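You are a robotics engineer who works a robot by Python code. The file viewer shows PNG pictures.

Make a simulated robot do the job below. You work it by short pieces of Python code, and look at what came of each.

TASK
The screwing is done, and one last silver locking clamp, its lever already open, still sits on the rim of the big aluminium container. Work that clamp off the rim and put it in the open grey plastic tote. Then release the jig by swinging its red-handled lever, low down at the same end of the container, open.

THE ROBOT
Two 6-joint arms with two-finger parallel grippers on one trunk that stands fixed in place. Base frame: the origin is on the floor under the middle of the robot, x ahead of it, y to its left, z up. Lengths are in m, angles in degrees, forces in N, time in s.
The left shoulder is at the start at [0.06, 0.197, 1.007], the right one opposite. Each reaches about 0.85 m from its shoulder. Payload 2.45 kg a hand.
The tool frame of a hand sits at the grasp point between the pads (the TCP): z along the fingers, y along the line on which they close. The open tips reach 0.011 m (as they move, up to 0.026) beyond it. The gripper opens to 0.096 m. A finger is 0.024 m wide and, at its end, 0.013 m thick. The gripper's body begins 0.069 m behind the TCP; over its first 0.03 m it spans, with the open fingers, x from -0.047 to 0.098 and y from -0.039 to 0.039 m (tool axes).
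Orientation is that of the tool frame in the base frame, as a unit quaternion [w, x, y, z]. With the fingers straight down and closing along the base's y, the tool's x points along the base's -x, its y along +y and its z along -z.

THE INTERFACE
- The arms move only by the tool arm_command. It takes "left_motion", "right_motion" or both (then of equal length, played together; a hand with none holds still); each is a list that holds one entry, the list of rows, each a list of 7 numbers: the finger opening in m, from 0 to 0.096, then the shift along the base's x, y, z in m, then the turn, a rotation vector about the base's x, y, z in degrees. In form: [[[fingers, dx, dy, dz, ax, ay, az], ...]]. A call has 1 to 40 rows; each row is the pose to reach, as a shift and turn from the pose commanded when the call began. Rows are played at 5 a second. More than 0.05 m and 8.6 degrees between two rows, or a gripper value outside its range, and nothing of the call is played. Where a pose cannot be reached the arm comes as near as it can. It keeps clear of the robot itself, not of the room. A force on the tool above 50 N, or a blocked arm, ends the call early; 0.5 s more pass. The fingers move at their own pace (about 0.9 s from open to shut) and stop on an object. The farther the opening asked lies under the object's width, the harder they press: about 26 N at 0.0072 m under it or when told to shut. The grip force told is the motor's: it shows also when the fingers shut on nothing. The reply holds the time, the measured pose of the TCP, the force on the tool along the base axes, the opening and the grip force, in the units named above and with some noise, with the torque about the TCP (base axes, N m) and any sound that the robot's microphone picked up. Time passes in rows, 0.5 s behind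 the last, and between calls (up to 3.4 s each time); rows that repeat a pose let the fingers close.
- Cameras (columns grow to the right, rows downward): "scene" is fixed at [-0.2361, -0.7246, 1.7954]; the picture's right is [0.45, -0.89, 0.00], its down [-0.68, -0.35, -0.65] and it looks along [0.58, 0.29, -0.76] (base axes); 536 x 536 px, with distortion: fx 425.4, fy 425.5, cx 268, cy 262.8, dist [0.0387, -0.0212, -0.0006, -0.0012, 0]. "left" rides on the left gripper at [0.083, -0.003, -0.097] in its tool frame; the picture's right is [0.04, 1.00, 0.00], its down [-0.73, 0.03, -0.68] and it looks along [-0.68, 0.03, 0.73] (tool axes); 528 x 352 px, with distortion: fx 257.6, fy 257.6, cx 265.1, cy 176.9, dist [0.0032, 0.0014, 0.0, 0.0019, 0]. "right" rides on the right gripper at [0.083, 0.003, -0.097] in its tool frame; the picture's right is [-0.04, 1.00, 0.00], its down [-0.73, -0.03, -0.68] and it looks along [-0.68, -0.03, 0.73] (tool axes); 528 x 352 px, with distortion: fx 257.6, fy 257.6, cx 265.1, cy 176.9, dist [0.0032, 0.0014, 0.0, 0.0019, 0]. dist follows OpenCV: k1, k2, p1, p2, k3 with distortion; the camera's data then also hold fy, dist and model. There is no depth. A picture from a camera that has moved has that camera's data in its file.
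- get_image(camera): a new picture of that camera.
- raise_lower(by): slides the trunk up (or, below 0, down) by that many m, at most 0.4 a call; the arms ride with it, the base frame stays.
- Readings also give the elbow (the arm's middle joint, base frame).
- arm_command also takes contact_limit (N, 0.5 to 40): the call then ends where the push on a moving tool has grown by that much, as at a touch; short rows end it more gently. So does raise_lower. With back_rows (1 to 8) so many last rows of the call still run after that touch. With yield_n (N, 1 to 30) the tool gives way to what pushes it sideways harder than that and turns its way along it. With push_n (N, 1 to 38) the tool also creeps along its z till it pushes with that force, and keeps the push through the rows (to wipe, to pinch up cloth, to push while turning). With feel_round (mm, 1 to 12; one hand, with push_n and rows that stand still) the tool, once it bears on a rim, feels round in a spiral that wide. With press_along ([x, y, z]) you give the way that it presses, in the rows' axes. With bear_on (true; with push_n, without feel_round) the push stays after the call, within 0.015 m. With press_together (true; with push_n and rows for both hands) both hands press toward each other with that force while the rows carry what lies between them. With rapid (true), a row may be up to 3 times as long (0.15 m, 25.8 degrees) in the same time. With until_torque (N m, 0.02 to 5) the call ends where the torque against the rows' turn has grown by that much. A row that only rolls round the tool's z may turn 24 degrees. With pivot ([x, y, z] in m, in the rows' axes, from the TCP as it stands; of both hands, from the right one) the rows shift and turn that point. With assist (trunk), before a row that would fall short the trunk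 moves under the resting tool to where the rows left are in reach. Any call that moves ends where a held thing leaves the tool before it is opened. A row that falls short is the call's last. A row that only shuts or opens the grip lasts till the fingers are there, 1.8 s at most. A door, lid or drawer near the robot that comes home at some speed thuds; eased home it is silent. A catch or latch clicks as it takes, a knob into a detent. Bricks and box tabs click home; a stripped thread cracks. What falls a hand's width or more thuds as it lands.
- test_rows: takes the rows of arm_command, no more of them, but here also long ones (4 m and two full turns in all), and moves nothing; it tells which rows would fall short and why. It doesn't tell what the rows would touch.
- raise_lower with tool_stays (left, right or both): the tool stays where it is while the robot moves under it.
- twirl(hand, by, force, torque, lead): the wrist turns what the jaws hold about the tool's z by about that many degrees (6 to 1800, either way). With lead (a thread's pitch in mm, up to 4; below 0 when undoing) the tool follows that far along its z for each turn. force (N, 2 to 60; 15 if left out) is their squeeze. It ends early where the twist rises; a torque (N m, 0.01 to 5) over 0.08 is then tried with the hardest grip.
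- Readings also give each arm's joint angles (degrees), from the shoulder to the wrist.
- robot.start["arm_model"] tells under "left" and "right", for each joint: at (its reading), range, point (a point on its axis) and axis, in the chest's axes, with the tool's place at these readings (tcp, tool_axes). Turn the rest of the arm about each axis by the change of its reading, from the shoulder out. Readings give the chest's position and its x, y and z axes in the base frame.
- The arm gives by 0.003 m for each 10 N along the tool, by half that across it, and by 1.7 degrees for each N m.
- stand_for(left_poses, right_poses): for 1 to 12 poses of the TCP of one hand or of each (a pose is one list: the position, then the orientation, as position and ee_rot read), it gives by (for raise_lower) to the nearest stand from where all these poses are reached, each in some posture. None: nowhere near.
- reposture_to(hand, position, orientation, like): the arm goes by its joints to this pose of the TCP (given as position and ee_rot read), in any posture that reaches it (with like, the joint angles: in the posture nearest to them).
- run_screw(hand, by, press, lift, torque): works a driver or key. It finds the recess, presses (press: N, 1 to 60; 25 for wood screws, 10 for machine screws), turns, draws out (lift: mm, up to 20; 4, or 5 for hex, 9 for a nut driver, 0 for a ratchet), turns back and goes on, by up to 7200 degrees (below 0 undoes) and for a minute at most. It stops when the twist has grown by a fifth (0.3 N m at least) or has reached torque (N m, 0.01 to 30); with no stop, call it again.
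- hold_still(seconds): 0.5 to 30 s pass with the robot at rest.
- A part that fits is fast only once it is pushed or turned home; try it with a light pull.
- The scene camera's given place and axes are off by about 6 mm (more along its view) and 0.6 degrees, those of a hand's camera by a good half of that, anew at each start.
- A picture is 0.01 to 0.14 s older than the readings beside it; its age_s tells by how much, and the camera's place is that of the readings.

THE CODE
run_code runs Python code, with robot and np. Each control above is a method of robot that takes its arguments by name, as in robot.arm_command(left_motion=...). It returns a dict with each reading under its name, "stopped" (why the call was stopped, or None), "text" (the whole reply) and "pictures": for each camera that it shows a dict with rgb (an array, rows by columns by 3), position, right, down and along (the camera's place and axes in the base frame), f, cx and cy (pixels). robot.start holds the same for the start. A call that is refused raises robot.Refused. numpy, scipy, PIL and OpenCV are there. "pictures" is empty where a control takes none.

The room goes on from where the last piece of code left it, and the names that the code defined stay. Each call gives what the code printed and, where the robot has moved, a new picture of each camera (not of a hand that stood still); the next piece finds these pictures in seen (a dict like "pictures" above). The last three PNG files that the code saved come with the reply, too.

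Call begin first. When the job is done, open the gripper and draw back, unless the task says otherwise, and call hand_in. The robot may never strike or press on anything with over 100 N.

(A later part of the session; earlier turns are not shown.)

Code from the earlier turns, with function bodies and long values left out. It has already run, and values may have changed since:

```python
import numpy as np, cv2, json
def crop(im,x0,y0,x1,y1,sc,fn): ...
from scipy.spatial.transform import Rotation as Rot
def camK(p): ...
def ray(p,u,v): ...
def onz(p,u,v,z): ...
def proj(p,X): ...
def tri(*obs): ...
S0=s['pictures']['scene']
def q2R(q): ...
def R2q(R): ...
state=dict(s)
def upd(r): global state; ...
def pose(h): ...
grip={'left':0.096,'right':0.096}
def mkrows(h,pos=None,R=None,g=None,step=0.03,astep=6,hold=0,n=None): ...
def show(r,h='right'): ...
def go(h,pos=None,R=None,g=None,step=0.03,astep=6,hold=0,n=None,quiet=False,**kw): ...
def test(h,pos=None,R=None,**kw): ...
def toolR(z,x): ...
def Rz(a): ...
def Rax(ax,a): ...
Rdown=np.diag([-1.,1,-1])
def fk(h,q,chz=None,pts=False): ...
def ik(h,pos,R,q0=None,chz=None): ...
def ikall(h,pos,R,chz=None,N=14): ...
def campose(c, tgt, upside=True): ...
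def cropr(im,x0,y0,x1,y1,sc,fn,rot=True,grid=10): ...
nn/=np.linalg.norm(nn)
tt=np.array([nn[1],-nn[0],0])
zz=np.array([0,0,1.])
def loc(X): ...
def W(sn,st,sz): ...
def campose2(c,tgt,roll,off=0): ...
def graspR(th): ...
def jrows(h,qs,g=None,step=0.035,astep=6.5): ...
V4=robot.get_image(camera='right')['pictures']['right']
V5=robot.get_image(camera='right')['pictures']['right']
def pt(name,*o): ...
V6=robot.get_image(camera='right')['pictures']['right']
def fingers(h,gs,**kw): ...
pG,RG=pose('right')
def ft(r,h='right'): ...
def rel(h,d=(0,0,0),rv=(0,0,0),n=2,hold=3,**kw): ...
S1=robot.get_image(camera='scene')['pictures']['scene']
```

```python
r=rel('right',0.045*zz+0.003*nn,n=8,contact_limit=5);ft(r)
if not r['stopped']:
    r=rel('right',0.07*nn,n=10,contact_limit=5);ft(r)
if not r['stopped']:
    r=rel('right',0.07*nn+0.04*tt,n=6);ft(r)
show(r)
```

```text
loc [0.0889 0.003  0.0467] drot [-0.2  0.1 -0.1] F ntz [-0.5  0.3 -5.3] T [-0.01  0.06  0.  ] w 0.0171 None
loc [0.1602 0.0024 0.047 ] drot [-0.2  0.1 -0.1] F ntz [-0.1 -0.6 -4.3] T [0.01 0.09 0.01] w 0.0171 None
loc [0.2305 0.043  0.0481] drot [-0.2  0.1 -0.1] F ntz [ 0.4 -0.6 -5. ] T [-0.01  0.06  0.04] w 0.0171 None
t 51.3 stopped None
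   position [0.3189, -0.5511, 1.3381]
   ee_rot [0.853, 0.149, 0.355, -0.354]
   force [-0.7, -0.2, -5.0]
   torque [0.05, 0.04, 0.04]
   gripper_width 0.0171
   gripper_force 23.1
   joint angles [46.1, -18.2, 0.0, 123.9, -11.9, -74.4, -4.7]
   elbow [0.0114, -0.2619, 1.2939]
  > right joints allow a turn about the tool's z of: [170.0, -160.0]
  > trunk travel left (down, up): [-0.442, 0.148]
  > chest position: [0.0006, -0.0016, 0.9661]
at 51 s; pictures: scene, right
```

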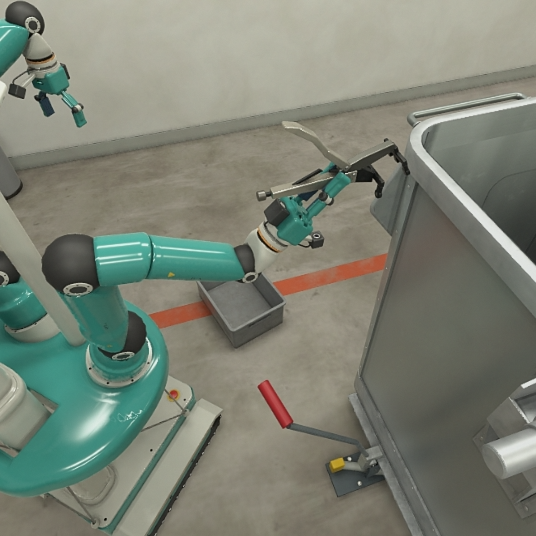

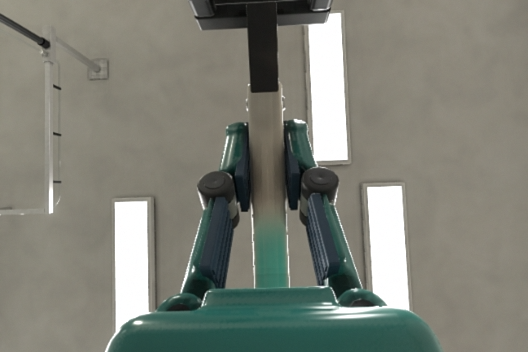

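```python
def onplane(p,u,v,P0,N):
    o,d=ray(p,u,v);return o+d*((P0-o)@N)/(d@N)
lt=loc(onplane(S0,376.5,167.5,W(0,0.005,0),tt));lk=loc(onplane(S0,387.5,167.7,W(0,0.005,0),tt));lk2=loc(onplane(S0,399,174,W(0,0.005,0),tt))
print(lt,lk,lk2)
cl=dict(knob=(0.215,0.007,-0.024),knob2=(0.215,0.007,-0.04),padA=(0.005,0.038,-0.066),padB=(0.005,-0.034,-0.066),jaw=(-0.021,0.008,0.02),jaw2=(-0.021,-0.006,0.02),
 barA=(-0.036,0.034,0.004),barB=(-0.036,-0.032,0.004),ipA=(-0.046,0.038,-0.028),ipB=(-0.046,-0.034,-0.028),lt=lt+[0,.007,0],lt2=lt-[0,.007,0],lk=lk,lk2=lk2,com=(0.067,0.004,-0.018))
CL={k:RG.T@(W(*v)-pG) for k,v in cl.items()}
for k,v in CL.items():print(k,v)
CP=np.array([v for k,v in CL.items() if k!='com']);COM=CL['com']
TA,TB,TC,TD=[np.array(x) for x in([0.772,0.205,0],[1.011,0.064,0],[0.826,-0.269,0],[0.573,-0.124,0])]
Tc=(TA+TB+TC+TD)/4;e1=(TA+TB-TC-TD);L1=np.linalg.norm(e1)/2;e1/=2*L1;e2=np.array([e1[1],-e1[0],0]);L2=(TB+TC-TA-TD)@e2/2
print(Tc,e1,L1,e2,L2)
H=[]
for z in(-0.069,-0.1,-0.13):
    for x in(-0.05,0,0.05,0.10):
        for y in(-0.04,0.04):H.append([x,y,z])
for y in(-.025,.025):
    for z in(-0.08,-0.125):H.append([0.118,y,z])
for z in(-0.15,-0.18,-0.22,-0.26):
    for a in range(0,360,45):H.append([0.048*np.cos(np.radians(a)),0.048*np.sin(np.radians(a)),z])
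for z in(0.026,-0.02,-0.05):
    for y in(-0.045,0.045):
        for x in(-.012,.012):H.append([x,y,z])
H=np.array(H)
def wallclear(P):
    u=np.abs((P-Tc)@e1)-L1/2;v=np.abs((P-Tc)@e2)-L2/2
    # distance to the wall shell (0.015 thick inward), top at 0.15
    m=np.maximum(u,v);dh=np.where(m>0,m,np.maximum(0,-m-0.015));dz=np.maximum(0,P[:,2]-0.152)
    return np.sqrt(dh**2+dz**2)
def evalpose(xy,R):
    C=CP@R.T;z=0.006-C[:,2].min();p=np.array([xy[0],xy[1],z])
    Cw=C+p;Hw=H@R.T+p
    m=np.maximum(np.abs((Cw-Tc)@e1)-L1/2,np.abs((Cw-Tc)@e2)-L2/2).max()
    return p,(R@COM+p)[2],-m-0.015,wallclear(Hw).min(),Hw[:,2].min()
res=[]
sh=np.array([0.06,-0.197,0.527])
for yaw in range(-20,91,10):
  for pit in range(30,91,5):
    for roll in range(0,360,15):
      R=Rz(yaw)@Rax([0,1,0],pit-90)@Rdown@Rz(roll)
      for u in(-0.09,-0.06,-0.03,0,0.03):
        for v in(-0.07,-0.05,-0.03,0):
          xy=Tc+u*e1+v*e2
          p,h,mc,hc,hz=evalpose(xy,R)
          if mc<0.015 or hc<0.02 or hz<0.02:continue
          d=np.linalg.norm(p-0.2216*R[:,2]-sh)
          if d<0.615:res.append((round(h,3),yaw,pit,roll,u,v,round(mc,3),round(hc,3),round(d,3),round(p[2],3)))
res.sort();print(len(res))
for x in res[:30]:print([float(y) for y in x])
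```

```text
[0.163  0.005  0.0819] [0.1418 0.005  0.0762] [0.1155 0.005  0.0567]
knob [-0.0994 -0.0004 -0.085 ]
knob2 [-0.0881 -0.0003 -0.0963]
padA [0.0779 0.0348 0.0339]
padB [ 0.0789 -0.0372  0.0349]
jaw [0.0357 0.0052 0.1134]
jaw2 [ 0.0359 -0.0088  0.1135]
barA [0.0572 0.0315 0.1124]
barB [ 0.0582 -0.0345  0.1133]
ipA [0.0869 0.0357 0.0969]
ipB [ 0.0879 -0.0363  0.0978]
lt [-0.138   0.0056  0.0264]
lt2 [-0.1378 -0.0084  0.0266]
lk [-0.1189 -0.001   0.0375]
lk2 [-0.0865 -0.0005  0.0425]
com [ 0.0007 -0.0005  0.0242]
[ 0.7955 -0.031   0.    ] [0.5018 0.865  0.    ] 0.3826551972729496 [ 0.865  -0.5018  0.    ] 0.284543371620101
4
[0.113, 40.0, 65.0, 330.0, -0.09, -0.05, 0.024, 0.021, 0.608, 0.135]
[0.114, -20.0, 65.0, 15.0, -0.09, -0.05, 0.018, 0.022, 0.608, 0.136]
[0.114, -10.0, 65.0, 15.0, -0.09, -0.05, 0.016, 0.022, 0.601, 0.136]
[0.115, 0.0, 65.0, 30.0, -0.09, -0.05, 0.016, 0.022, 0.596, 0.137]
at 51 s; pictures: none, as the robot has not moved
```

```python
for e in(2,8,13,20,30,40):
    p,R,P=fk('right',[0,60,0,e,0,30,0],0.524,True);print(e,np.linalg.norm(P[5]-P[1]),P[1],np.linalg.norm(p-P[5]))
from scipy.optimize import minimize
def mkR(yaw,pit,roll): return Rz(yaw)@Rax([0,1,0],pit-90)@Rdown@Rz(roll)
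def cost(x,dmax=0.615,mcm=0.012,hcm=0.018,ret=False):
    R=mkR(*(x[:3]*100));p,h,mc,hc,hz=evalpose(Tc+x[3]*e1*0.1+x[4]*e2*0.1,R)
    d=np.linalg.norm(p-0.2216*R[:,2]-sh)
    if ret:return p,R,h,mc,hc,hz,d
    return h+8*(max(0,mcm-mc)+max(0,hcm-hc)+max(0,0.02-hz)+max(0,d-dmax))
rng=np.random.default_rng(1);out=[]
for i in range(50):
    x0=np.array([rng.uniform(-.2,.6),rng.uniform(.4,.85),rng.uniform(0,3.6),rng.uniform(-1,0),rng.uniform(-.7,0)])
    o=minimize(cost,x0,method='Nelder-Mead',options=dict(maxfev=700));out.append((o.fun,o.x))
out.sort(key=lambda a:a[0])
for f,x in out[:14]:
    p,R,h,mc,hc,hz,d=cost(x,ret=True);print(round(f,3),np.round(x[:3]*100),x[3:]*0.1,p,np.round([h,mc,hc,hz,d],3))
```

```text
2 0.6211445862924068 [ 0.06   -0.1988  0.5255] 0.22160004616178988
8 0.6234534095024451 [ 0.06   -0.1988  0.5255] 0.22160004616178994
13 0.6240803722213764 [ 0.06   -0.1988  0.5255] 0.2216000461617899
20 0.6229749405290751 [ 0.06   -0.1988  0.5255] 0.22160004616178974
30 0.6173926617308069 [ 0.06   -0.1988  0.5255] 0.2216000461617898
40 0.6071423042910239 [ 0.06   -0.1988  0.5255] 0.22160004616178972
0.088 [ 23.  41. 137.] [-0.0342 -0.0249] [ 0.7568 -0.0481  0.104 ] [0.088 0.012 0.018 0.057 0.615]
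0.093 [ 25.  40. 140.] [-0.0256 -0.0303] [ 0.7564 -0.0379  0.1079] [0.093 0.021 0.018 0.062 0.615]
0.095 [ 18.  48. 158.] [-0.0459 -0.0197] [ 0.7554 -0.0608  0.113 ] [0.095 0.012 0.018 0.075 0.615]
0.096 [ 18.  50. 166.] [-0.0526 -0.0167] [ 0.7547 -0.0681  0.1142] [0.096 0.012 0.018 0.08  0.615]
0.101 [ 43.  46. 163.] [-0.0339 -0.0544] [ 0.7314 -0.033   0.1185] [0.101 0.012 0.018 0.083 0.615]
0.102 [  6.  66. 276.] [-0.083  -0.0369] [ 0.7219 -0.0843  0.1238] [0.102 0.012 0.019 0.081 0.615]
0.105 [10. 65. 81.] [-0.0738 -0.0388] [ 0.7249 -0.0754  0.1268] [0.105 0.012 0.018 0.084 0.615]
0.107 [ 17.  52. 188.] [-0.0618 -0.0156] [ 0.751  -0.0766  0.1115] [0.093 0.012 0.016 0.08  0.615]
0.109 [ 28.  67. 298.] [-0.0953 -0.0433] [ 0.7102 -0.0917  0.1308] [0.109 0.012 0.019 0.089 0.609]
0.11 [-13.  74.  17.] [-0.1117 -0.0488] [ 0.6973 -0.1032  0.133 ] [0.11  0.012 0.018 0.101 0.615]
0.112 [ 46.  40. 165.] [-0.0242 -0.0562] [ 0.7347 -0.0238  0.1273] [0.112 0.022 0.018 0.093 0.615]
0.113 [-16.  65.  52.] [-0.0749 -0.0509] [ 0.7139 -0.0702  0.1352] [0.113 0.012 0.02  0.094 0.615]
0.113 [-3. 69. 21.] [-0.0806 -0.0482] [ 0.7134 -0.0765  0.1357] [0.113 0.013 0.019 0.102 0.615]
0.113 [ 19.  63. 319.] [-0.1    -0.0116] [ 0.7353 -0.1117  0.1351] [0.113 0.012 0.018 0.095 0.615]
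at 51 s; pictures: none, as the robot has not moved
```

```python
CP0=CP.copy();COM0=COM.copy();pv=np.array([0,0,0.008])
def setpsi(psi):
    global CP,COM
    Rp=Rax([0,1,0],psi);CP=(CP0-pv)@Rp.T+pv;COM=Rp@(COM0-pv)+pv
for psi in(0,15,30,45,70):
    setpsi(psi);out=[]
    for i in range(22):
        x0=np.array([rng.uniform(-.3,.6),rng.uniform(.35,.8),rng.uniform(0,3.6),rng.uniform(-1,0),rng.uniform(-.7,0)])
        f=lambda x:cost(x,0.619,0.008,0.014)
        o=minimize(f,x0,method='Nelder-Mead',options=dict(maxfev=500,initial_simplex=x0+np.r_[np.zeros((1,5)),np.eye(5)*0.2]))
        o=minimize(f,o.x,method='Nelder-Mead',options=dict(maxfev=400,initial_simplex=o.x+np.r_[np.zeros((1,5)),np.eye(5)*0.1]));out.append((o.fun,o.x))
    out.sort(key=lambda a:a[0]);print('psi',psi);last=[]
    for f,x in out:
        if any(abs((x[2]-l+1.8)%3.6-1.8)<0.3 for l in last):continue
        last.append(x[2])
        p,R,h,mc,hc,hz,d=cost(x,ret=True);print('  ',round(f,3),np.round(x[:3]*100),x[3:]*0.1,p,np.round([h,mc,hc,hz,d],3))
        if len(last)>=3:break
setpsi(0)
```

```text
psi 0
   0.072 [ 21.  49. 132.] [-0.0396 -0.0369] [ 0.7437 -0.0468  0.0898] [0.072 0.008 0.014 0.043 0.619]
   0.084 [  7.  56. 169.] [-0.0758 -0.0144] [ 0.745  -0.0893  0.1038] [0.084 0.008 0.014 0.071 0.619]
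   0.087 [-14.  49. 260.] [-0.087  -0.0019] [ 0.7502 -0.1053  0.1051] [0.087 0.009 0.014 0.055 0.619]
psi 15
   0.085 [ 13.  50. 122.] [-0.0353 -0.0337] [ 0.7487 -0.0447  0.1014] [0.085 0.009 0.014 0.053 0.619]
   0.092 [19. 62. 78.] [-0.077  -0.0329] [ 0.7284 -0.0811  0.1138] [0.092 0.008 0.014 0.069 0.617]
   0.1 [ 14.  53. 296.] [-0.0175 -0.0463] [ 0.7467 -0.0229  0.1197] [0.1   0.008 0.014 0.071 0.619]
psi 30
   0.095 [ 17.  53. 112.] [-0.0422 -0.0305] [ 0.748  -0.0522  0.1102] [0.095 0.008 0.014 0.062 0.619]
   0.122 [ 10.  64. 172.] [-0.071  -0.0294] [ 0.7344 -0.0777  0.1374] [0.122 0.008 0.029 0.106 0.619]
   0.125 [ 36.  40. 220.] [-0.055  -0.0066] [ 0.7622 -0.0752  0.1334] [0.125 0.008 0.014 0.088 0.619]
psi 45
   0.098 [ 13.  45. 255.] [-0.0449 -0.0094] [ 0.7648 -0.0651  0.1094] [0.098 0.008 0.014 0.058 0.619]
   0.099 [  4.  39. 109.] [-0.0448 -0.0038] [ 0.7697 -0.0678  0.1079] [0.099 0.008 0.014 0.055 0.617]
   0.133 [ 30.  64. 211.] [-0.1124 -0.0047] [ 0.7351 -0.1259  0.1454] [0.133 0.008 0.014 0.107 0.619]
psi 70
   0.1 [ 17.  53. 302.] [-0.0184 -0.0506] [ 0.7425 -0.0215  0.1151] [0.1   0.033 0.014 0.068 0.619]
   0.103 [  0.  39. 107.] [-0.0628  0.0084] [ 0.7713 -0.0895  0.1084] [0.103 0.008 0.014 0.056 0.616]
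   0.106 [ 30.  42. 258.] [-0.0431 -0.0185] [ 0.7579 -0.059   0.1116] [0.106 0.012 0.014 0.06  0.619]
at 51 s; pictures: none, as the robot has not moved
```

```python
Rp=mkR(21,49,132);pp=np.array([0.7437,-0.0468,0.0898])
for nm,p,chz in(('place',pp,0.524),('hov',pp+[-0.0,0,0.10],0.524),('hov2',pp+[-0.02,0,0.24],0.524)):
    print(nm,[np.round(q) for q in ikall('right',p,Rp,chz)])
rowsA,pts=jrows('right',[[15,-15,0,120,-8,-60,-5],[-15,0,0,105,-5,-20,-5],[-18,10,0,95,-5,25,-5]],step=0.028,astep=5)
print(len(rowsA));print(pts[::3])
print(robot.test_rows(right_motion=[rowsA[:40]])['text'])
```

```text
place [array([ -0., 104.,   0.,  29., -14.,   9., 118.])]
hov [array([ -4.,  84.,   0.,  56., 123.,  -5., -17.]), array([ -4.,  84.,   0.,  56., -57.,   5., 163.])]
hov2 [array([ -9.,  63.,   0.,  74., 128., -10., -18.]), array([ -9.,  63.,   0.,  74., -52.,  10., 162.])]
29
[[ 0.3362 -0.5421  1.3416]
 [ 0.3868 -0.4997  1.3488]
 [ 0.4299 -0.444   1.359 ]
 [ 0.4777 -0.3937  1.3556]
 [ 0.5237 -0.3385  1.3437]
 [ 0.5578 -0.2714  1.3312]
 [ 0.5775 -0.1957  1.318 ]
 [ 0.5922 -0.1493  1.2779]
 [ 0.5974 -0.1228  1.2241]
 [ 0.5889 -0.1016  1.1727]]
every row is in reach
at 51 s; pictures: scene
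```

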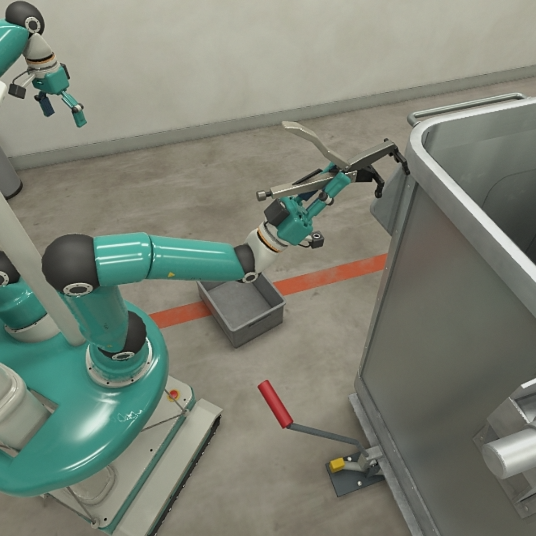

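```python
p0,R0c=pose('right');mn=[]
for w in rowsA:
    p=p0+w[1:4];R=Rot.from_rotvec(np.radians(w[4:])).as_matrix()@R0c
    L=loc(CP@R.T+p); mn.append(np.hypot(np.maximum(L[:,0],0),np.maximum(L[:,1]-0.22,0)).min())
print(np.round(mn,2))
assert min(mn)>0.06
r=upd(robot.arm_command(right_motion=[rowsA]));show(r)
```

```text
[0.09 0.09 0.08 0.08 0.08 0.09 0.09 0.1  0.12 0.13 0.16 0.18 0.21 0.24
 0.27 0.29 0.31 0.33 0.36 0.39 0.4  0.41 0.41 0.42 0.43 0.44 0.44 0.45
 0.46]
t 57.7 stopped None
   position [0.5855, -0.0959, 1.1538]
   ee_rot [0.452, -0.134, 0.866, 0.167]
   force [-0.4, -0.4, -5.3]
   torque [-0.06, 0.1, -0.03]
   gripper_width 0.0171
   gripper_force 22.8
   joint angles [-17.8, 9.9, 0.0, 94.9, -4.4, 25.3, -6.0]
   elbow [0.1492, -0.2799, 1.2855]
  > right joints allow a turn about the tool's z of: [180.0, -160.0]
  > trunk travel left (down, up): [-0.442, 0.148]
  > chest position: [0.001, 0.0001, 0.9658]
at 58 s; pictures: scene, right
```

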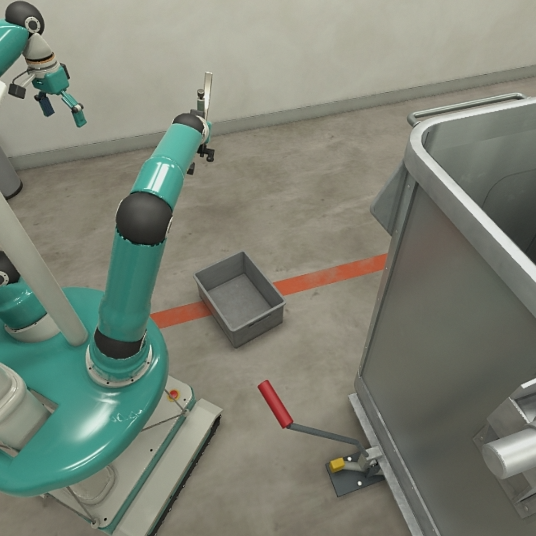

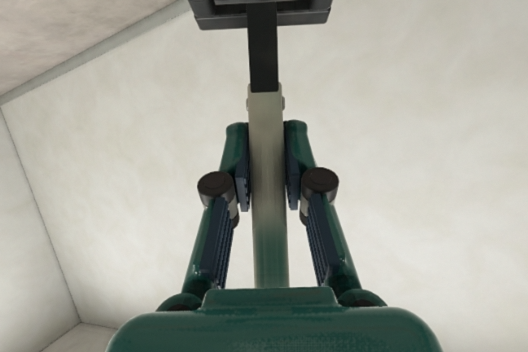

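```python
pl,Rl=pose('left')
Rl2=Rz(-75)@Rdown
test('left',[0.45,0.20,0.98],Rl2)
r=go('left',[0.45,0.20,0.98],Rl2)
L1v=robot.get_image(camera='left')['pictures']['left']
cropr(L1v['rgb'],130,20,400,260,4,'a.png',rot=False)
```

```text
every row is in reach
t 61.4 stopped None
   position [0.4481, 0.2018, 0.9816]
   ee_rot [-0.001, 0.608, 0.794, 0.001]
   force [0.0, 0.2, -0.1]
   torque [-0.01, 0.01, -0.01]
   gripper_width 0.0959
   gripper_force 0.0
   joint angles [-11.6, 15.4, 0.0, 100.1, -21.1, 70.1, -55.1]
   elbow [0.1818, 0.282, 1.2697]
  > left joints allow a turn about the tool's z of: [110.0, -220.0]
  > trunk travel left (down, up): [-0.442, 0.148]
  > chest position: [0.001, 0.0002, 0.9658]
at 61 s; pictures: scene, left, a.png
```

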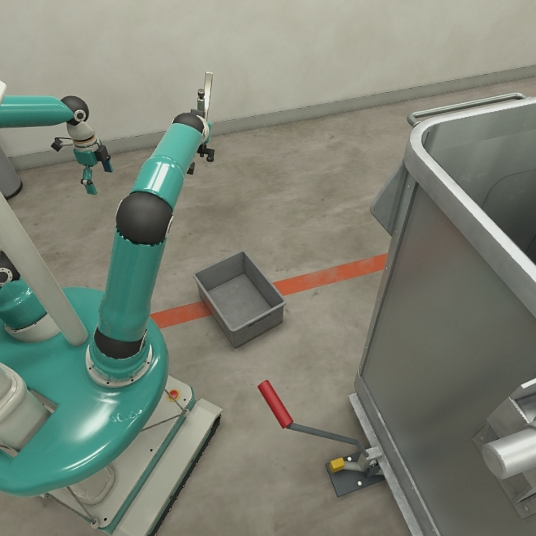

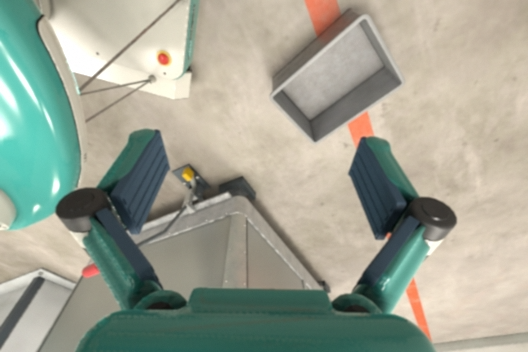

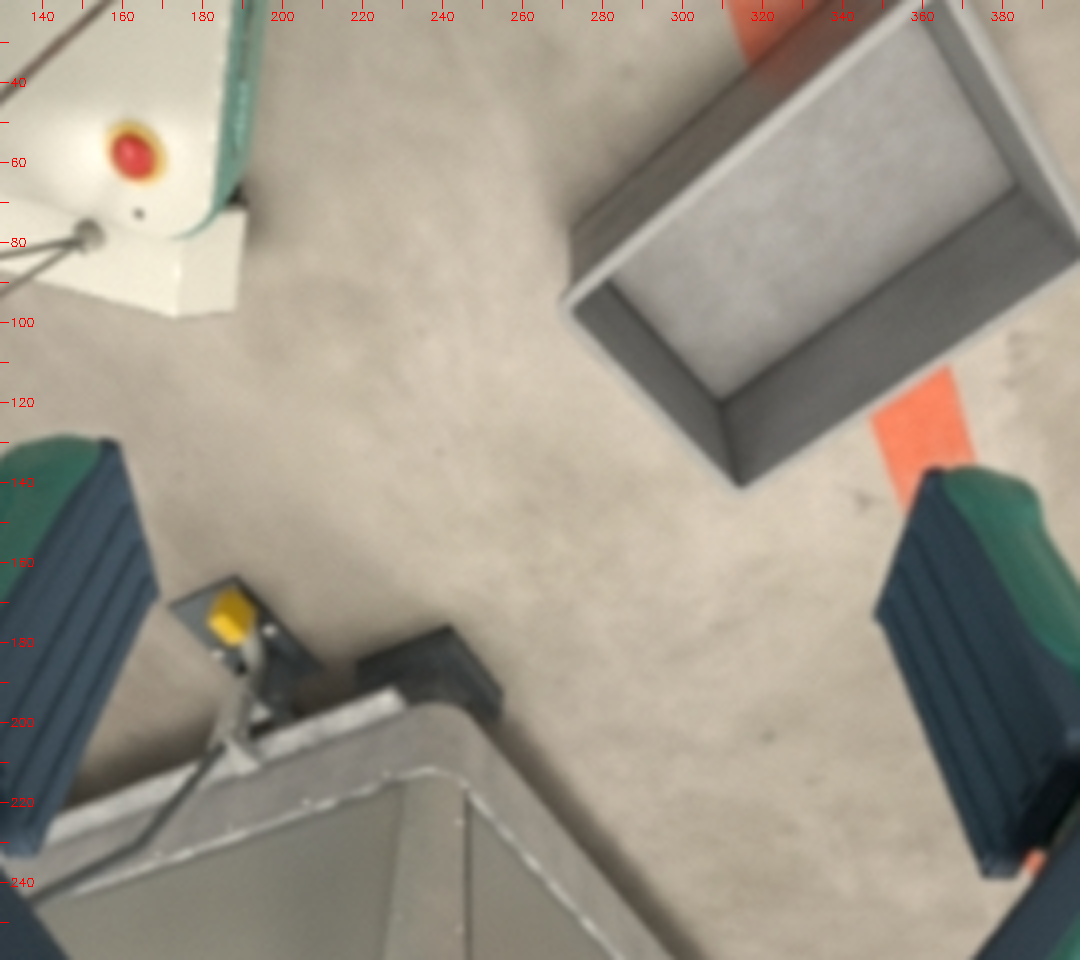

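```python
def pw(name,*o):
    X,e=tri(*o);print(name,X,e);return X
cropr(L1v['rgb'],60,150,260,300,6,'a.png',rot=False)
cropr(S0['rgb'],250,370,400,505,8,'b.png',rot=False)
cropr(S0['rgb'],185,245,295,355,9,'c.png',rot=False)
pw('red tip',(S0,263.5,383.5),(L1v,85,273))
pw('kink',(S0,357,442),(L1v,163,231))
pw('rod base',(S0,368,455.5),(L1v,185,206))
pw('yellow',(S0,337.5,464),(L1v,187,175))
pw('plate c1',(S0,325.5,464),(L1v,188.5,163.5))
pw('plate c2',(S0,338,496.5),(L1v,171.5,171))
```

```text
red tip [ 0.1711 -0.4928  0.7479] [0.0126 0.0126]
kink [ 0.2798 -0.7716  0.3961] [0.0069 0.0069]
rod base [ 0.3337 -0.8296  0.1859] [0.0055 0.0055]
yellow [ 0.3033 -0.745   0.0413] [0.0047 0.0047]
plate c1 [ 0.2966 -0.7036 -0.0064] [0.0046 0.0046]
plate c2 [ 0.2119 -0.7876 -0.0063] [0.0053 0.0053]
at 61 s; pictures: a.png, b.png, c.png
```

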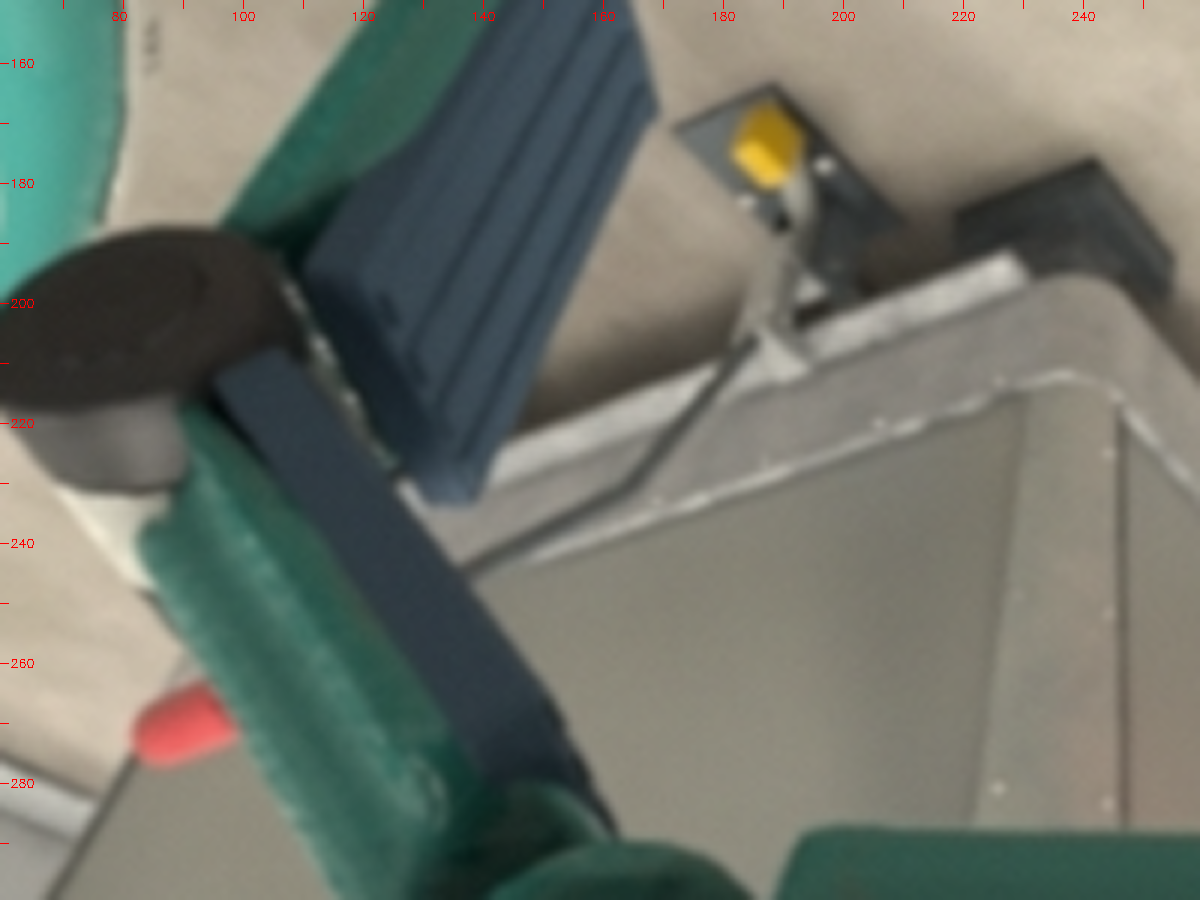

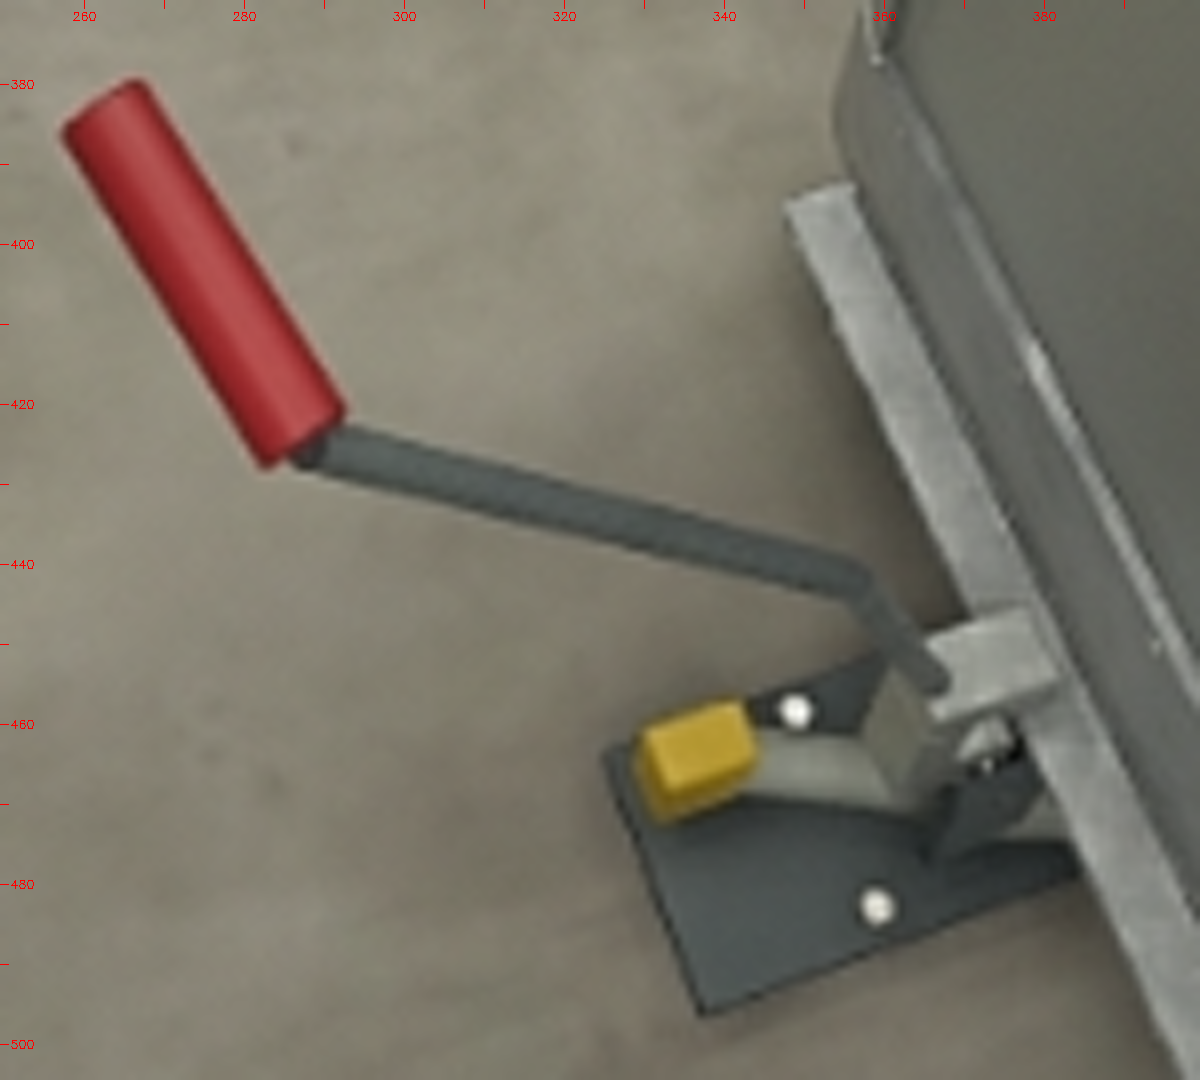

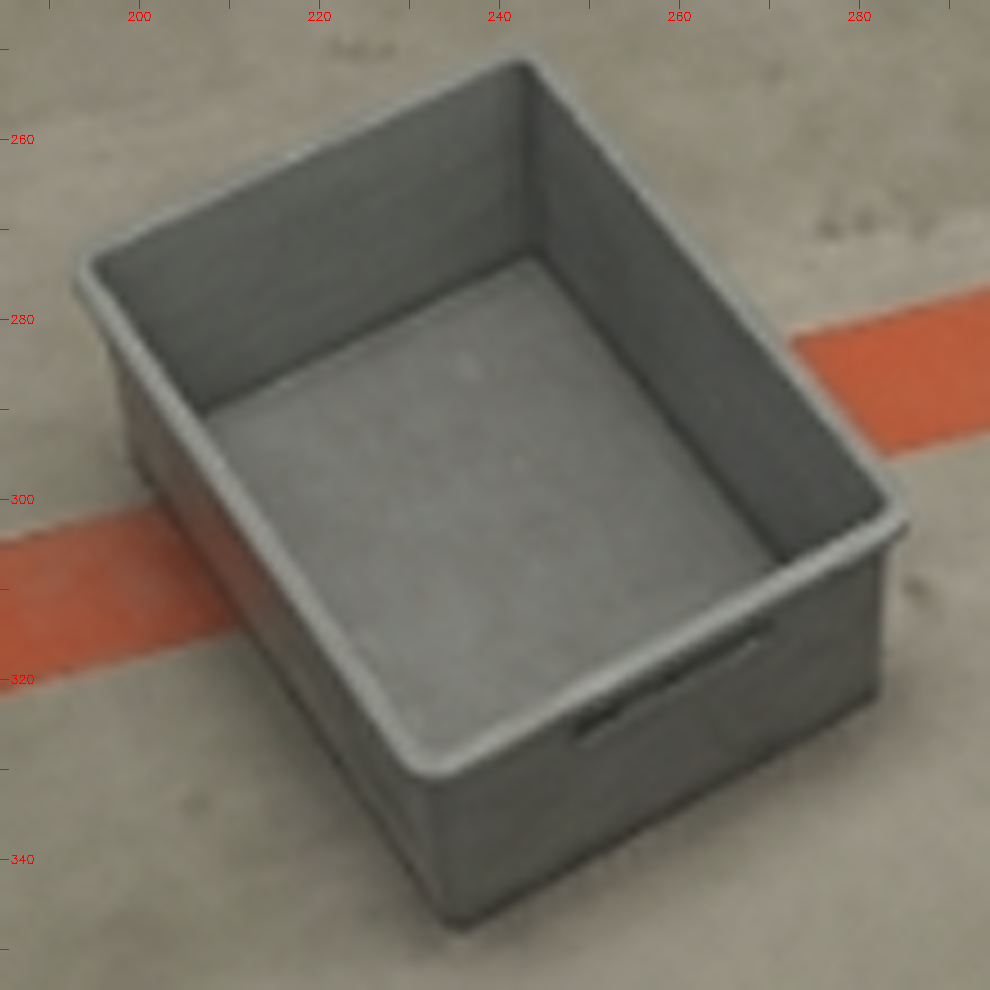

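```python
Rl3=Rz(-35)@Rdown
r=go('left',[0.48,0.22,0.98],Rl3,quiet=True)
r=upd(robot.raise_lower(by=-0.22));show(r)
L2v=robot.get_image(camera='left')['pictures']['left']
```

```text
t 66.5 stopped None
   position [0.5848, -0.0939, 0.9363]
   ee_rot [0.453, -0.134, 0.865, 0.167]
   force [-0.2, 0.4, -4.7]
   torque [-0.08, 0.09, -0.01]
   gripper_width 0.0171
   gripper_force 23.2
   joint angles [-18.0, 10.0, 0.0, 94.6, -4.7, 25.5, -5.7]
   elbow [0.1501, -0.2816, 1.0594]
  > trunk travel left (down, up): [-0.222, 0.368]
  > chest position: [0.0, 0.0008, 0.7461]
at 66 s; pictures: scene, right, left
```

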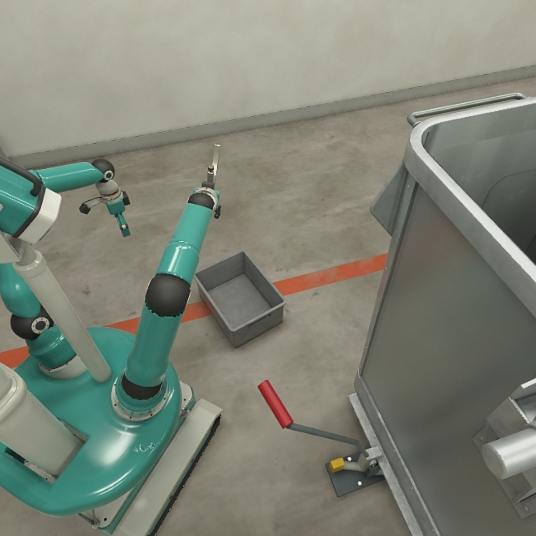

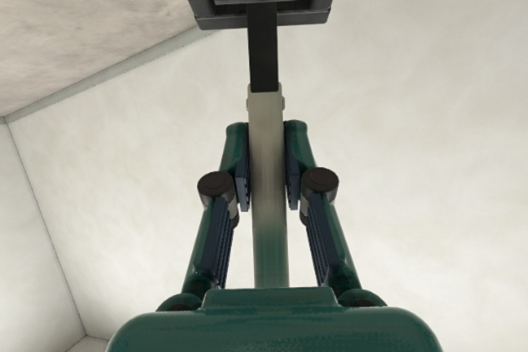

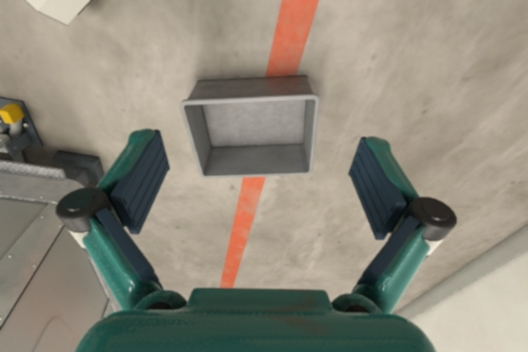

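```python
r=upd(robot.raise_lower(by=-0.22));show(r)
L3v=robot.get_image(camera='left')['pictures']['left']
cropr(L2v['rgb'],170,65,330,185,6,'a.png',rot=False)
cropr(L3v['rgb'],140,95,360,245,5,'b.png',rot=False)
```

```text
t 69.7 stopped None
   position [0.584, -0.0963, 0.7148]
   ee_rot [0.453, -0.135, 0.865, 0.168]
   force [-0.1, -0.8, -5.4]
   torque [-0.02, 0.11, 0.01]
   gripper_width 0.0171
   gripper_force 23.0
   joint angles [-17.8, 9.9, 0.0, 95.1, -4.4, 25.0, -6.0]
   elbow [0.144, -0.2816, 0.8418]
  > trunk travel left (down, up): [-0.002, 0.588]
  > chest position: [0.0008, 0.0004, 0.527]
at 70 s; pictures: scene, right, left, a.png, b.png
```

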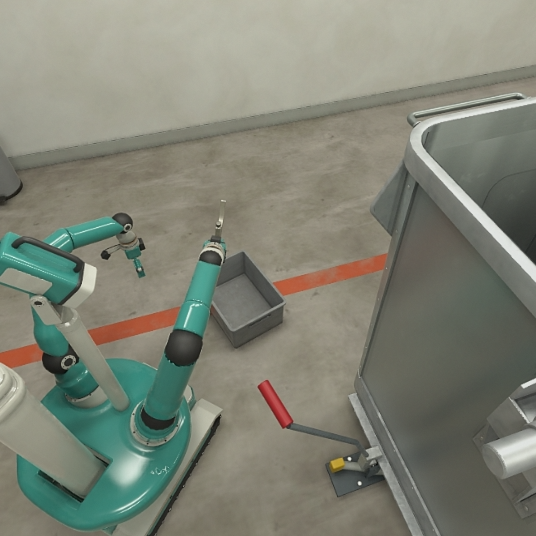

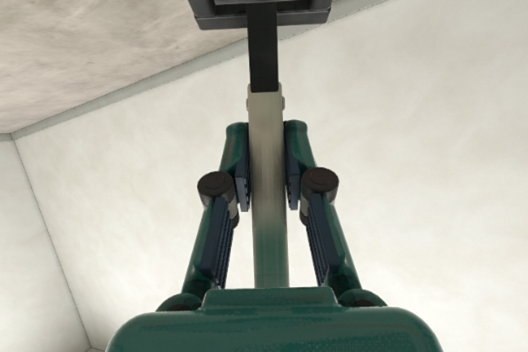

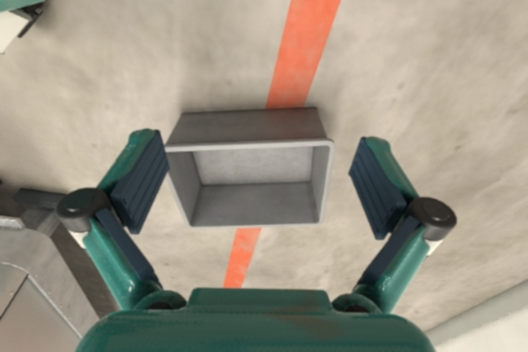

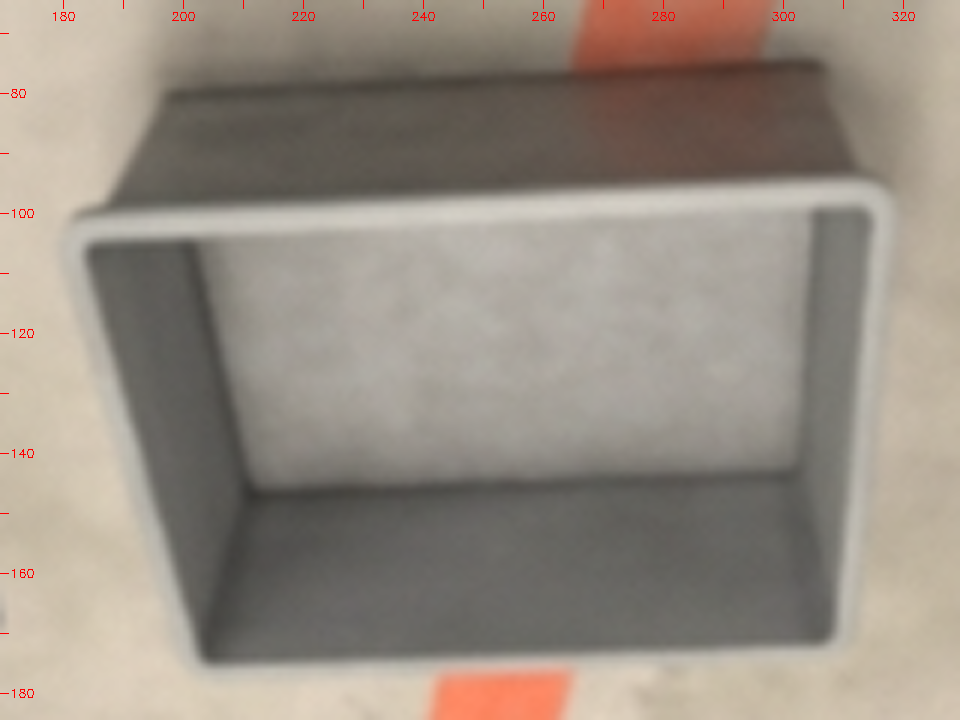

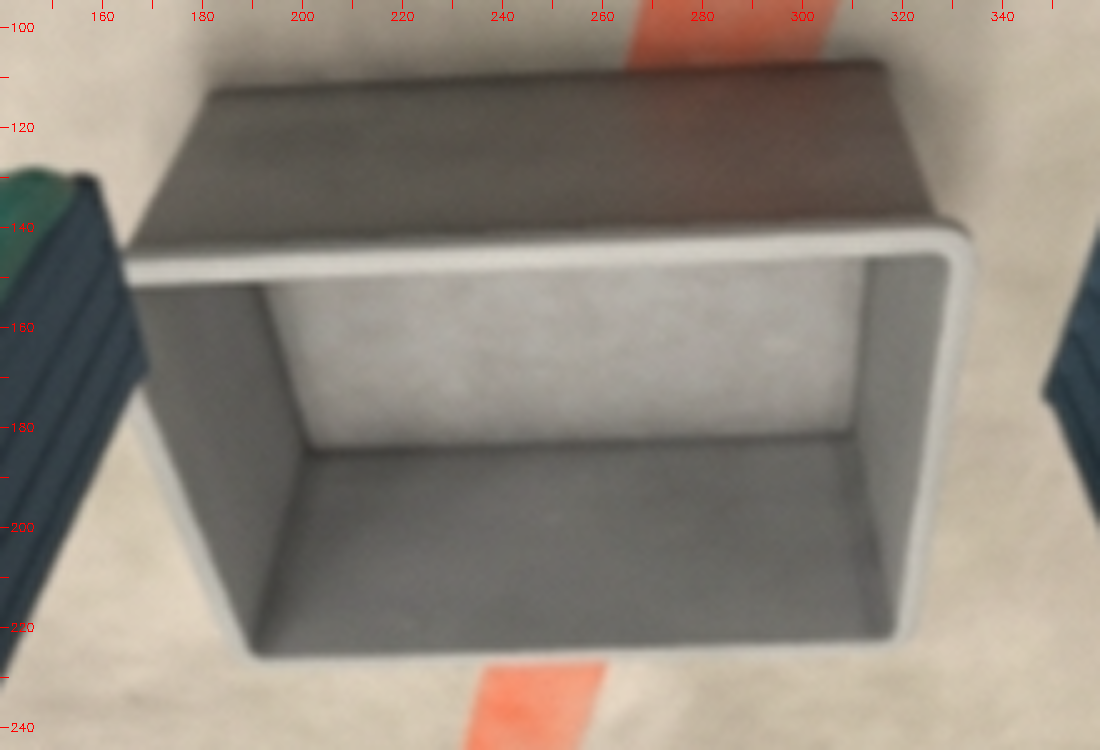

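```python
iA=pw('iA',(L2v,315,98),(L3v,329.8,144.8),(S0,195,274))
iB=pw('iB',(L2v,309,171.8),(L3v,319.3,222.3),(S0,242.7,250.7))
iC=pw('iC',(L2v,203,175.3),(L3v,190,226.2),(S0,283.5,300.3),(L1v,314.5,141.5))
iD=pw('iD',(L2v,183.3,105.3),(S0,232.5,329),(L1v,272,97.3))
pw('fB',(L2v,302.5,143),(L3v,310.3,181.3),(S0,244,272.3))
pw('fC',(L2v,211,146.5),(L3v,201.5,184.8),(L1v,309.8,119.7))
pw('oD',(L2v,197,80),(L3v,181,113),(S0,235.5,348))
pw('oA',(L2v,307,75),(L3v,317,107))
print(onz(L3v,181,113,0),onz(L3v,317,107,0))
```

```text
iA [0.7752 0.1973 0.1555] [0.0025 0.004  0.0019]
iB [1.0116 0.0592 0.1662] [0.0003 0.0039 0.0038]
iC [ 0.8144 -0.2654  0.1736] [0.0024 0.0033 0.0035 0.0076]
iD [ 0.5791 -0.1303  0.1652] [0.0026 0.0013 0.0035]
fB [ 1.0058  0.0564 -0.0049] [0.0013 0.0036 0.0024]
fC [ 0.7989 -0.242   0.0306] [0.0043 0.0014 0.0041]
oD [ 0.5827 -0.1308 -0.0128] [0.0032 0.0012 0.0027]
oA [0.7629 0.1967 0.004 ] [0.0004 0.0004]
[ 0.579  -0.1243 -0.    ] [0.7652 0.1967 0.    ]
at 70 s; pictures: none, as the robot has not moved
```

```python
TA,TB,TC,TD=[np.array([x[0],x[1],0]) for x in(iA,iB,iC,iD)]
Tc=(TA+TB+TC+TD)/4;e1=(TA+TB-TC-TD);L1=np.linalg.norm(e1)/2;e1/=2*L1;e2=np.array([e1[1],-e1[0],0]);L2=(TB+TC-TA-TD)@e2/2
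print(Tc,e1,L1,L2)
H=[]
for z in(-0.069,-0.085,-0.1,-0.115,-0.13,-0.145):
    for x in(-0.05,-0.02,0.01,0.04):
        for y in(-0.04,0,0.04):H.append([x,y,z])
for z in(-0.072,-0.095,-0.12):
    for x in(0.07,0.11):
        for y in(-.028,.028):H.append([x,y,z])
for z in np.arange(-0.15,-0.27,-0.015):
    for a in range(0,360,30):H.append([0.045*np.cos(np.radians(a)),0.045*np.sin(np.radians(a)),z])
for z in(0.026,-0.0,-0.03,-0.05):
    for y in(-0.04,0.04):
        for x in(-.012,.012):H.append([x,y,z])
H=np.array(H)
def wallclear(P):
    m=np.maximum(np.abs((P-Tc)@e1)-L1/2,np.abs((P-Tc)@e2)-L2/2)
    dh=np.where(m>0.013,m-0.013,np.maximum(0,-m));dz=P[:,2]-0.168
    return np.where((dh==0)&(dz<0),dz,np.where((m>0.013)&(dz<0),dz,np.sqrt(dh**2+np.maximum(dz,0)**2)))
def evalpose(xy,R):
    C=CP@R.T;z=0.006-C[:,2].min();p=np.array([xy[0],xy[1],z])
    Cw=C+p;Hw=H@R.T+p
    m=np.maximum(np.abs((Cw-Tc)@e1)-L1/2,np.abs((Cw-Tc)@e2)-L2/2).max()
    return p,(R@COM+p)[2],-m-0.004,wallclear(Hw).min(),Hw[:,2].min()
sh=np.array([0.0605,-0.197,0.528])
out=[]
for i in range(50):
    x0=np.array([rng.uniform(-.3,.6),rng.uniform(.35,.8),rng.uniform(0,3.6),rng.uniform(-1,0),rng.uniform(-.7,0)])
    f=lambda x:cost(x,0.618,0.010,0.014)
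    o=minimize(f,x0,method='Nelder-Mead',options=dict(maxfev=500,initial_simplex=x0+np.r_[np.zeros((1,5)),np.eye(5)*0.2]))
    o=minimize(f,o.x,method='Nelder-Mead',options=dict(maxfev=500,initial_simplex=o.x+np.r_[np.zeros((1,5)),np.eye(5)*0.1]));out.append((o.fun,o.x))
out.sort(key=lambda a:a[0])
for f,x in out[:16]:
    p,R,h,mc,hc,hz,d=cost(x,ret=True);print('  ',round(f,3),np.round(x[:3]*100),x[3:]*0.1,p,np.round([h,mc,hc,hz,d],3))
```

```text
[ 0.7951 -0.0348  0.    ] [0.5164 0.8563 0.    ] 0.38078509351240114 0.2725054482497578
   0.068 [ 18.  53. 134.] [-0.0489 -0.0386] [ 0.7367 -0.0568  0.0878] [0.068 0.01  0.014 0.045 0.618]
   0.069 [ 19.  52. 133.] [-0.0488 -0.0359] [ 0.7392 -0.0581  0.088 ] [0.069 0.01  0.014 0.044 0.618]
   0.069 [ 18.  53. 133.] [-0.0477 -0.0392] [ 0.7369 -0.0554  0.0885] [0.069 0.012 0.014 0.045 0.618]
   0.069 [ 25.  57. 141.] [-0.0492 -0.0509] [ 0.726  -0.0507  0.0896] [0.069 0.01  0.014 0.049 0.618]
   0.069 [ 16.  52. 131.] [-0.0494 -0.0343] [ 0.7402 -0.0594  0.0886] [0.069 0.01  0.014 0.045 0.618]
   0.07 [ 23.  56. 139.] [-0.049  -0.0465] [ 0.7299 -0.0528  0.0894] [0.07  0.01  0.014 0.048 0.618]
   0.07 [ 20.  56. 136.] [-0.0497 -0.0442] [ 0.7316 -0.0546  0.0895] [0.07  0.01  0.014 0.048 0.618]
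   0.07 [ 15.  53. 131.] [-0.05   -0.0351] [ 0.7392 -0.0595  0.089 ] [0.07  0.01  0.014 0.045 0.618]
   0.071 [ 23.  53. 129.] [-0.049  -0.0389] [ 0.7365 -0.0568  0.0903] [0.071 0.01  0.014 0.046 0.618]
   0.071 [ 18.  57. 136.] [-0.0506 -0.0446] [ 0.7307 -0.0551  0.0912] [0.071 0.01  0.014 0.049 0.618]
   0.073 [ 14.  56. 132.] [-0.0517 -0.0422] [ 0.7323 -0.0573  0.0934] [0.073 0.01  0.014 0.051 0.617]
   0.076 [ 12.  49. 117.] [-0.05   -0.0208] [ 0.7514 -0.067   0.0938] [0.076 0.01  0.014 0.047 0.618]
   0.078 [  4.  59. 167.] [-0.0853 -0.0177] [ 0.7359 -0.0987  0.0982] [0.078 0.01  0.014 0.065 0.618]
   0.079 [ 20.  59. 191.] [-0.0736 -0.0269] [ 0.734  -0.084   0.0996] [0.079 0.01  0.014 0.067 0.618]
   0.079 [ 20.  59. 191.] [-0.0734 -0.0271] [ 0.7339 -0.0836  0.0996] [0.079 0.01  0.014 0.067 0.618]
   0.084 [ 14.  53. 208.] [-0.0759 -0.0039] [ 0.7525 -0.0978  0.1027] [0.084 0.01  0.014 0.064 0.618]
at 70 s; pictures: none, as the robot has not moved
```

```python
def clear(p,R):
    Cw=CP@R.T+p;Hw=H@R.T+p
    m=np.maximum(np.abs((Cw-Tc)@e1)-L1/2,np.abs((Cw-Tc)@e2)-L2/2)
    return round(-m.max(),3),round(Cw[:,2].min(),3),round(wallclear(Hw).min(),3)
way=[((0.715,-0.052,0.32),(18,60,135)),((0.73,-0.05,0.25),(18,58,135)),((0.737,-0.05,0.19),(18,56,135)),((0.737,-0.052,0.14),(18,54.5,135)),((0.736,-0.054,0.089),(18,54,135))]
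q=[-9,63,0,74,-10,25,120];QW=[]
for p,a in way:
    R=mkR(*a);q,e=ik('right',np.array(p),R,q);QW.append(q);print(p,a,np.round(q),round(e,3),clear(np.array(p),R))
Rf=mkR(18,54,135);pf=np.array(way[-1][0])
for k,v in CL.items():
    X=Rf@v+pf;print(k,np.round([(X-Tc)@e1,(X-Tc)@e2,X[2]],3))
```

```text
(0.715, -0.052, 0.32) (18, 60, 135) [-10.  66.   0.  65. -33.  26. 149.] 0.0 (np.float64(0.01), np.float64(0.23), np.float64(0.122))
(0.73, -0.05, 0.25) (18, 58, 135) [ -7.  76.   0.  59. -36.  20. 150.] 0.0 (np.float64(0.019), np.float64(0.163), np.float64(0.074))
(0.737, -0.05, 0.19) (18, 56, 135) [ -5.  85.   0.  51. -38.  16. 151.] 0.0 (np.float64(0.021), np.float64(0.105), np.float64(0.055))
(0.737, -0.052, 0.14) (18, 54.5, 135) [ -3.  92.   0.  44. -39.  13. 149.] 0.0 (np.float64(0.019), np.float64(0.058), np.float64(0.033))
(0.736, -0.054, 0.089) (18, 54, 135) [ -1. 104.   0.  28. -26.  15. 135.] 0.0 (np.float64(0.017), np.float64(0.007), np.float64(0.011))
knob [-0.174 -0.058  0.116]
knob2 [-0.169 -0.064  0.13 ]
padA [ 0.037 -0.008  0.108]
padB [ 0.04  -0.074  0.078]
jaw [0.035 0.002 0.014]
jaw2 [ 0.036 -0.011  0.008]
barA [0.053 0.022 0.035]
barB [ 0.057 -0.038  0.007]
ipA [0.073 0.015 0.062]
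ipB [ 0.076 -0.05   0.031]
lt [-0.159 -0.003  0.013]
lt2 [-0.158 -0.016  0.007]
lk [-0.137 -0.008  0.009]
lk2 [-0.106 -0.011  0.018]
com [-0.036 -0.032  0.069]
at 70 s; pictures: none, as the robot has not moved
```

```python
qc=np.array(state['right_joint angles'])
qmid=np.array([-15,35,0,85,-20,28,149.])
rows,pts=jrows('right',[qmid],step=0.025,astep=5.5);print(len(rows),pts[::6])
t=robot.test_rows(right_motion=[rows])['text'];print(t)
assert 'every row' in t
r=upd(robot.arm_command(right_motion=[rows]));show(r)
rows,pts=jrows('right',[QW[0]],step=0.02,astep=5);print(len(rows),pts[::4])
t=robot.test_rows(right_motion=[rows])['text'];print(t)
assert 'every row' in t
r=upd(robot.arm_command(right_motion=[rows]));show(r)
L4v=robot.get_image(camera='left')['pictures']['left']
cropr(L4v['rgb'],140,95,360,295,4,'b.png',rot=True)
```

```text
27 [[ 0.5867 -0.0936  0.7111]
 [ 0.6071 -0.0864  0.6731]
 [ 0.6249 -0.0799  0.633 ]
 [ 0.6399 -0.0743  0.5911]
 [ 0.6519 -0.0693  0.5477]]
every row is in reach
t 75.6 stopped None
   position [0.6562, -0.0697, 0.5312]
   ee_rot [0.011, 0.837, 0.435, 0.332]
   force [0.6, -0.3, -4.7]
   torque [-0.04, 0.04, 0.03]
   gripper_width 0.0171
   gripper_force 22.8
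   joint angles [-14.8, 35.1, 0.0, 84.7, -19.7, 28.2, 148.5]
   elbow [0.2742, -0.2304, 0.7878]
  > right joints allow a turn about the tool's z of: [20.0, -320.0]
  > trunk travel left (down, up): [-0.002, 0.588]
  > chest position: [0.0009, 0.0004, 0.527]
12 [[ 0.6645 -0.0678  0.5171]
 [ 0.6917 -0.0615  0.4501]
 [ 0.7091 -0.0558  0.3773]]
every row is in reach
t 79.0 stopped None
   position [0.7141, -0.0526, 0.3205]
   ee_rot [0.058, 0.823, 0.504, 0.255]
   force [0.2, 0.1, -4.8]
   torque [-0.01, 0.05, 0.01]
   gripper_width 0.0171
   gripper_force 22.5
   joint angles [-10.2, 65.1, 0.0, 66.1, -32.6, 25.2, 149.0]
   elbow [0.3767, -0.1819, 0.6515]
  > right joints allow a turn about the tool's z of: [20.0, -320.0]
  > trunk travel left (down, up): [-0.002, 0.588]
  > chest position: [0.0009, 0.0004, 0.527]
at 79 s; pictures: scene, right, b.png
```

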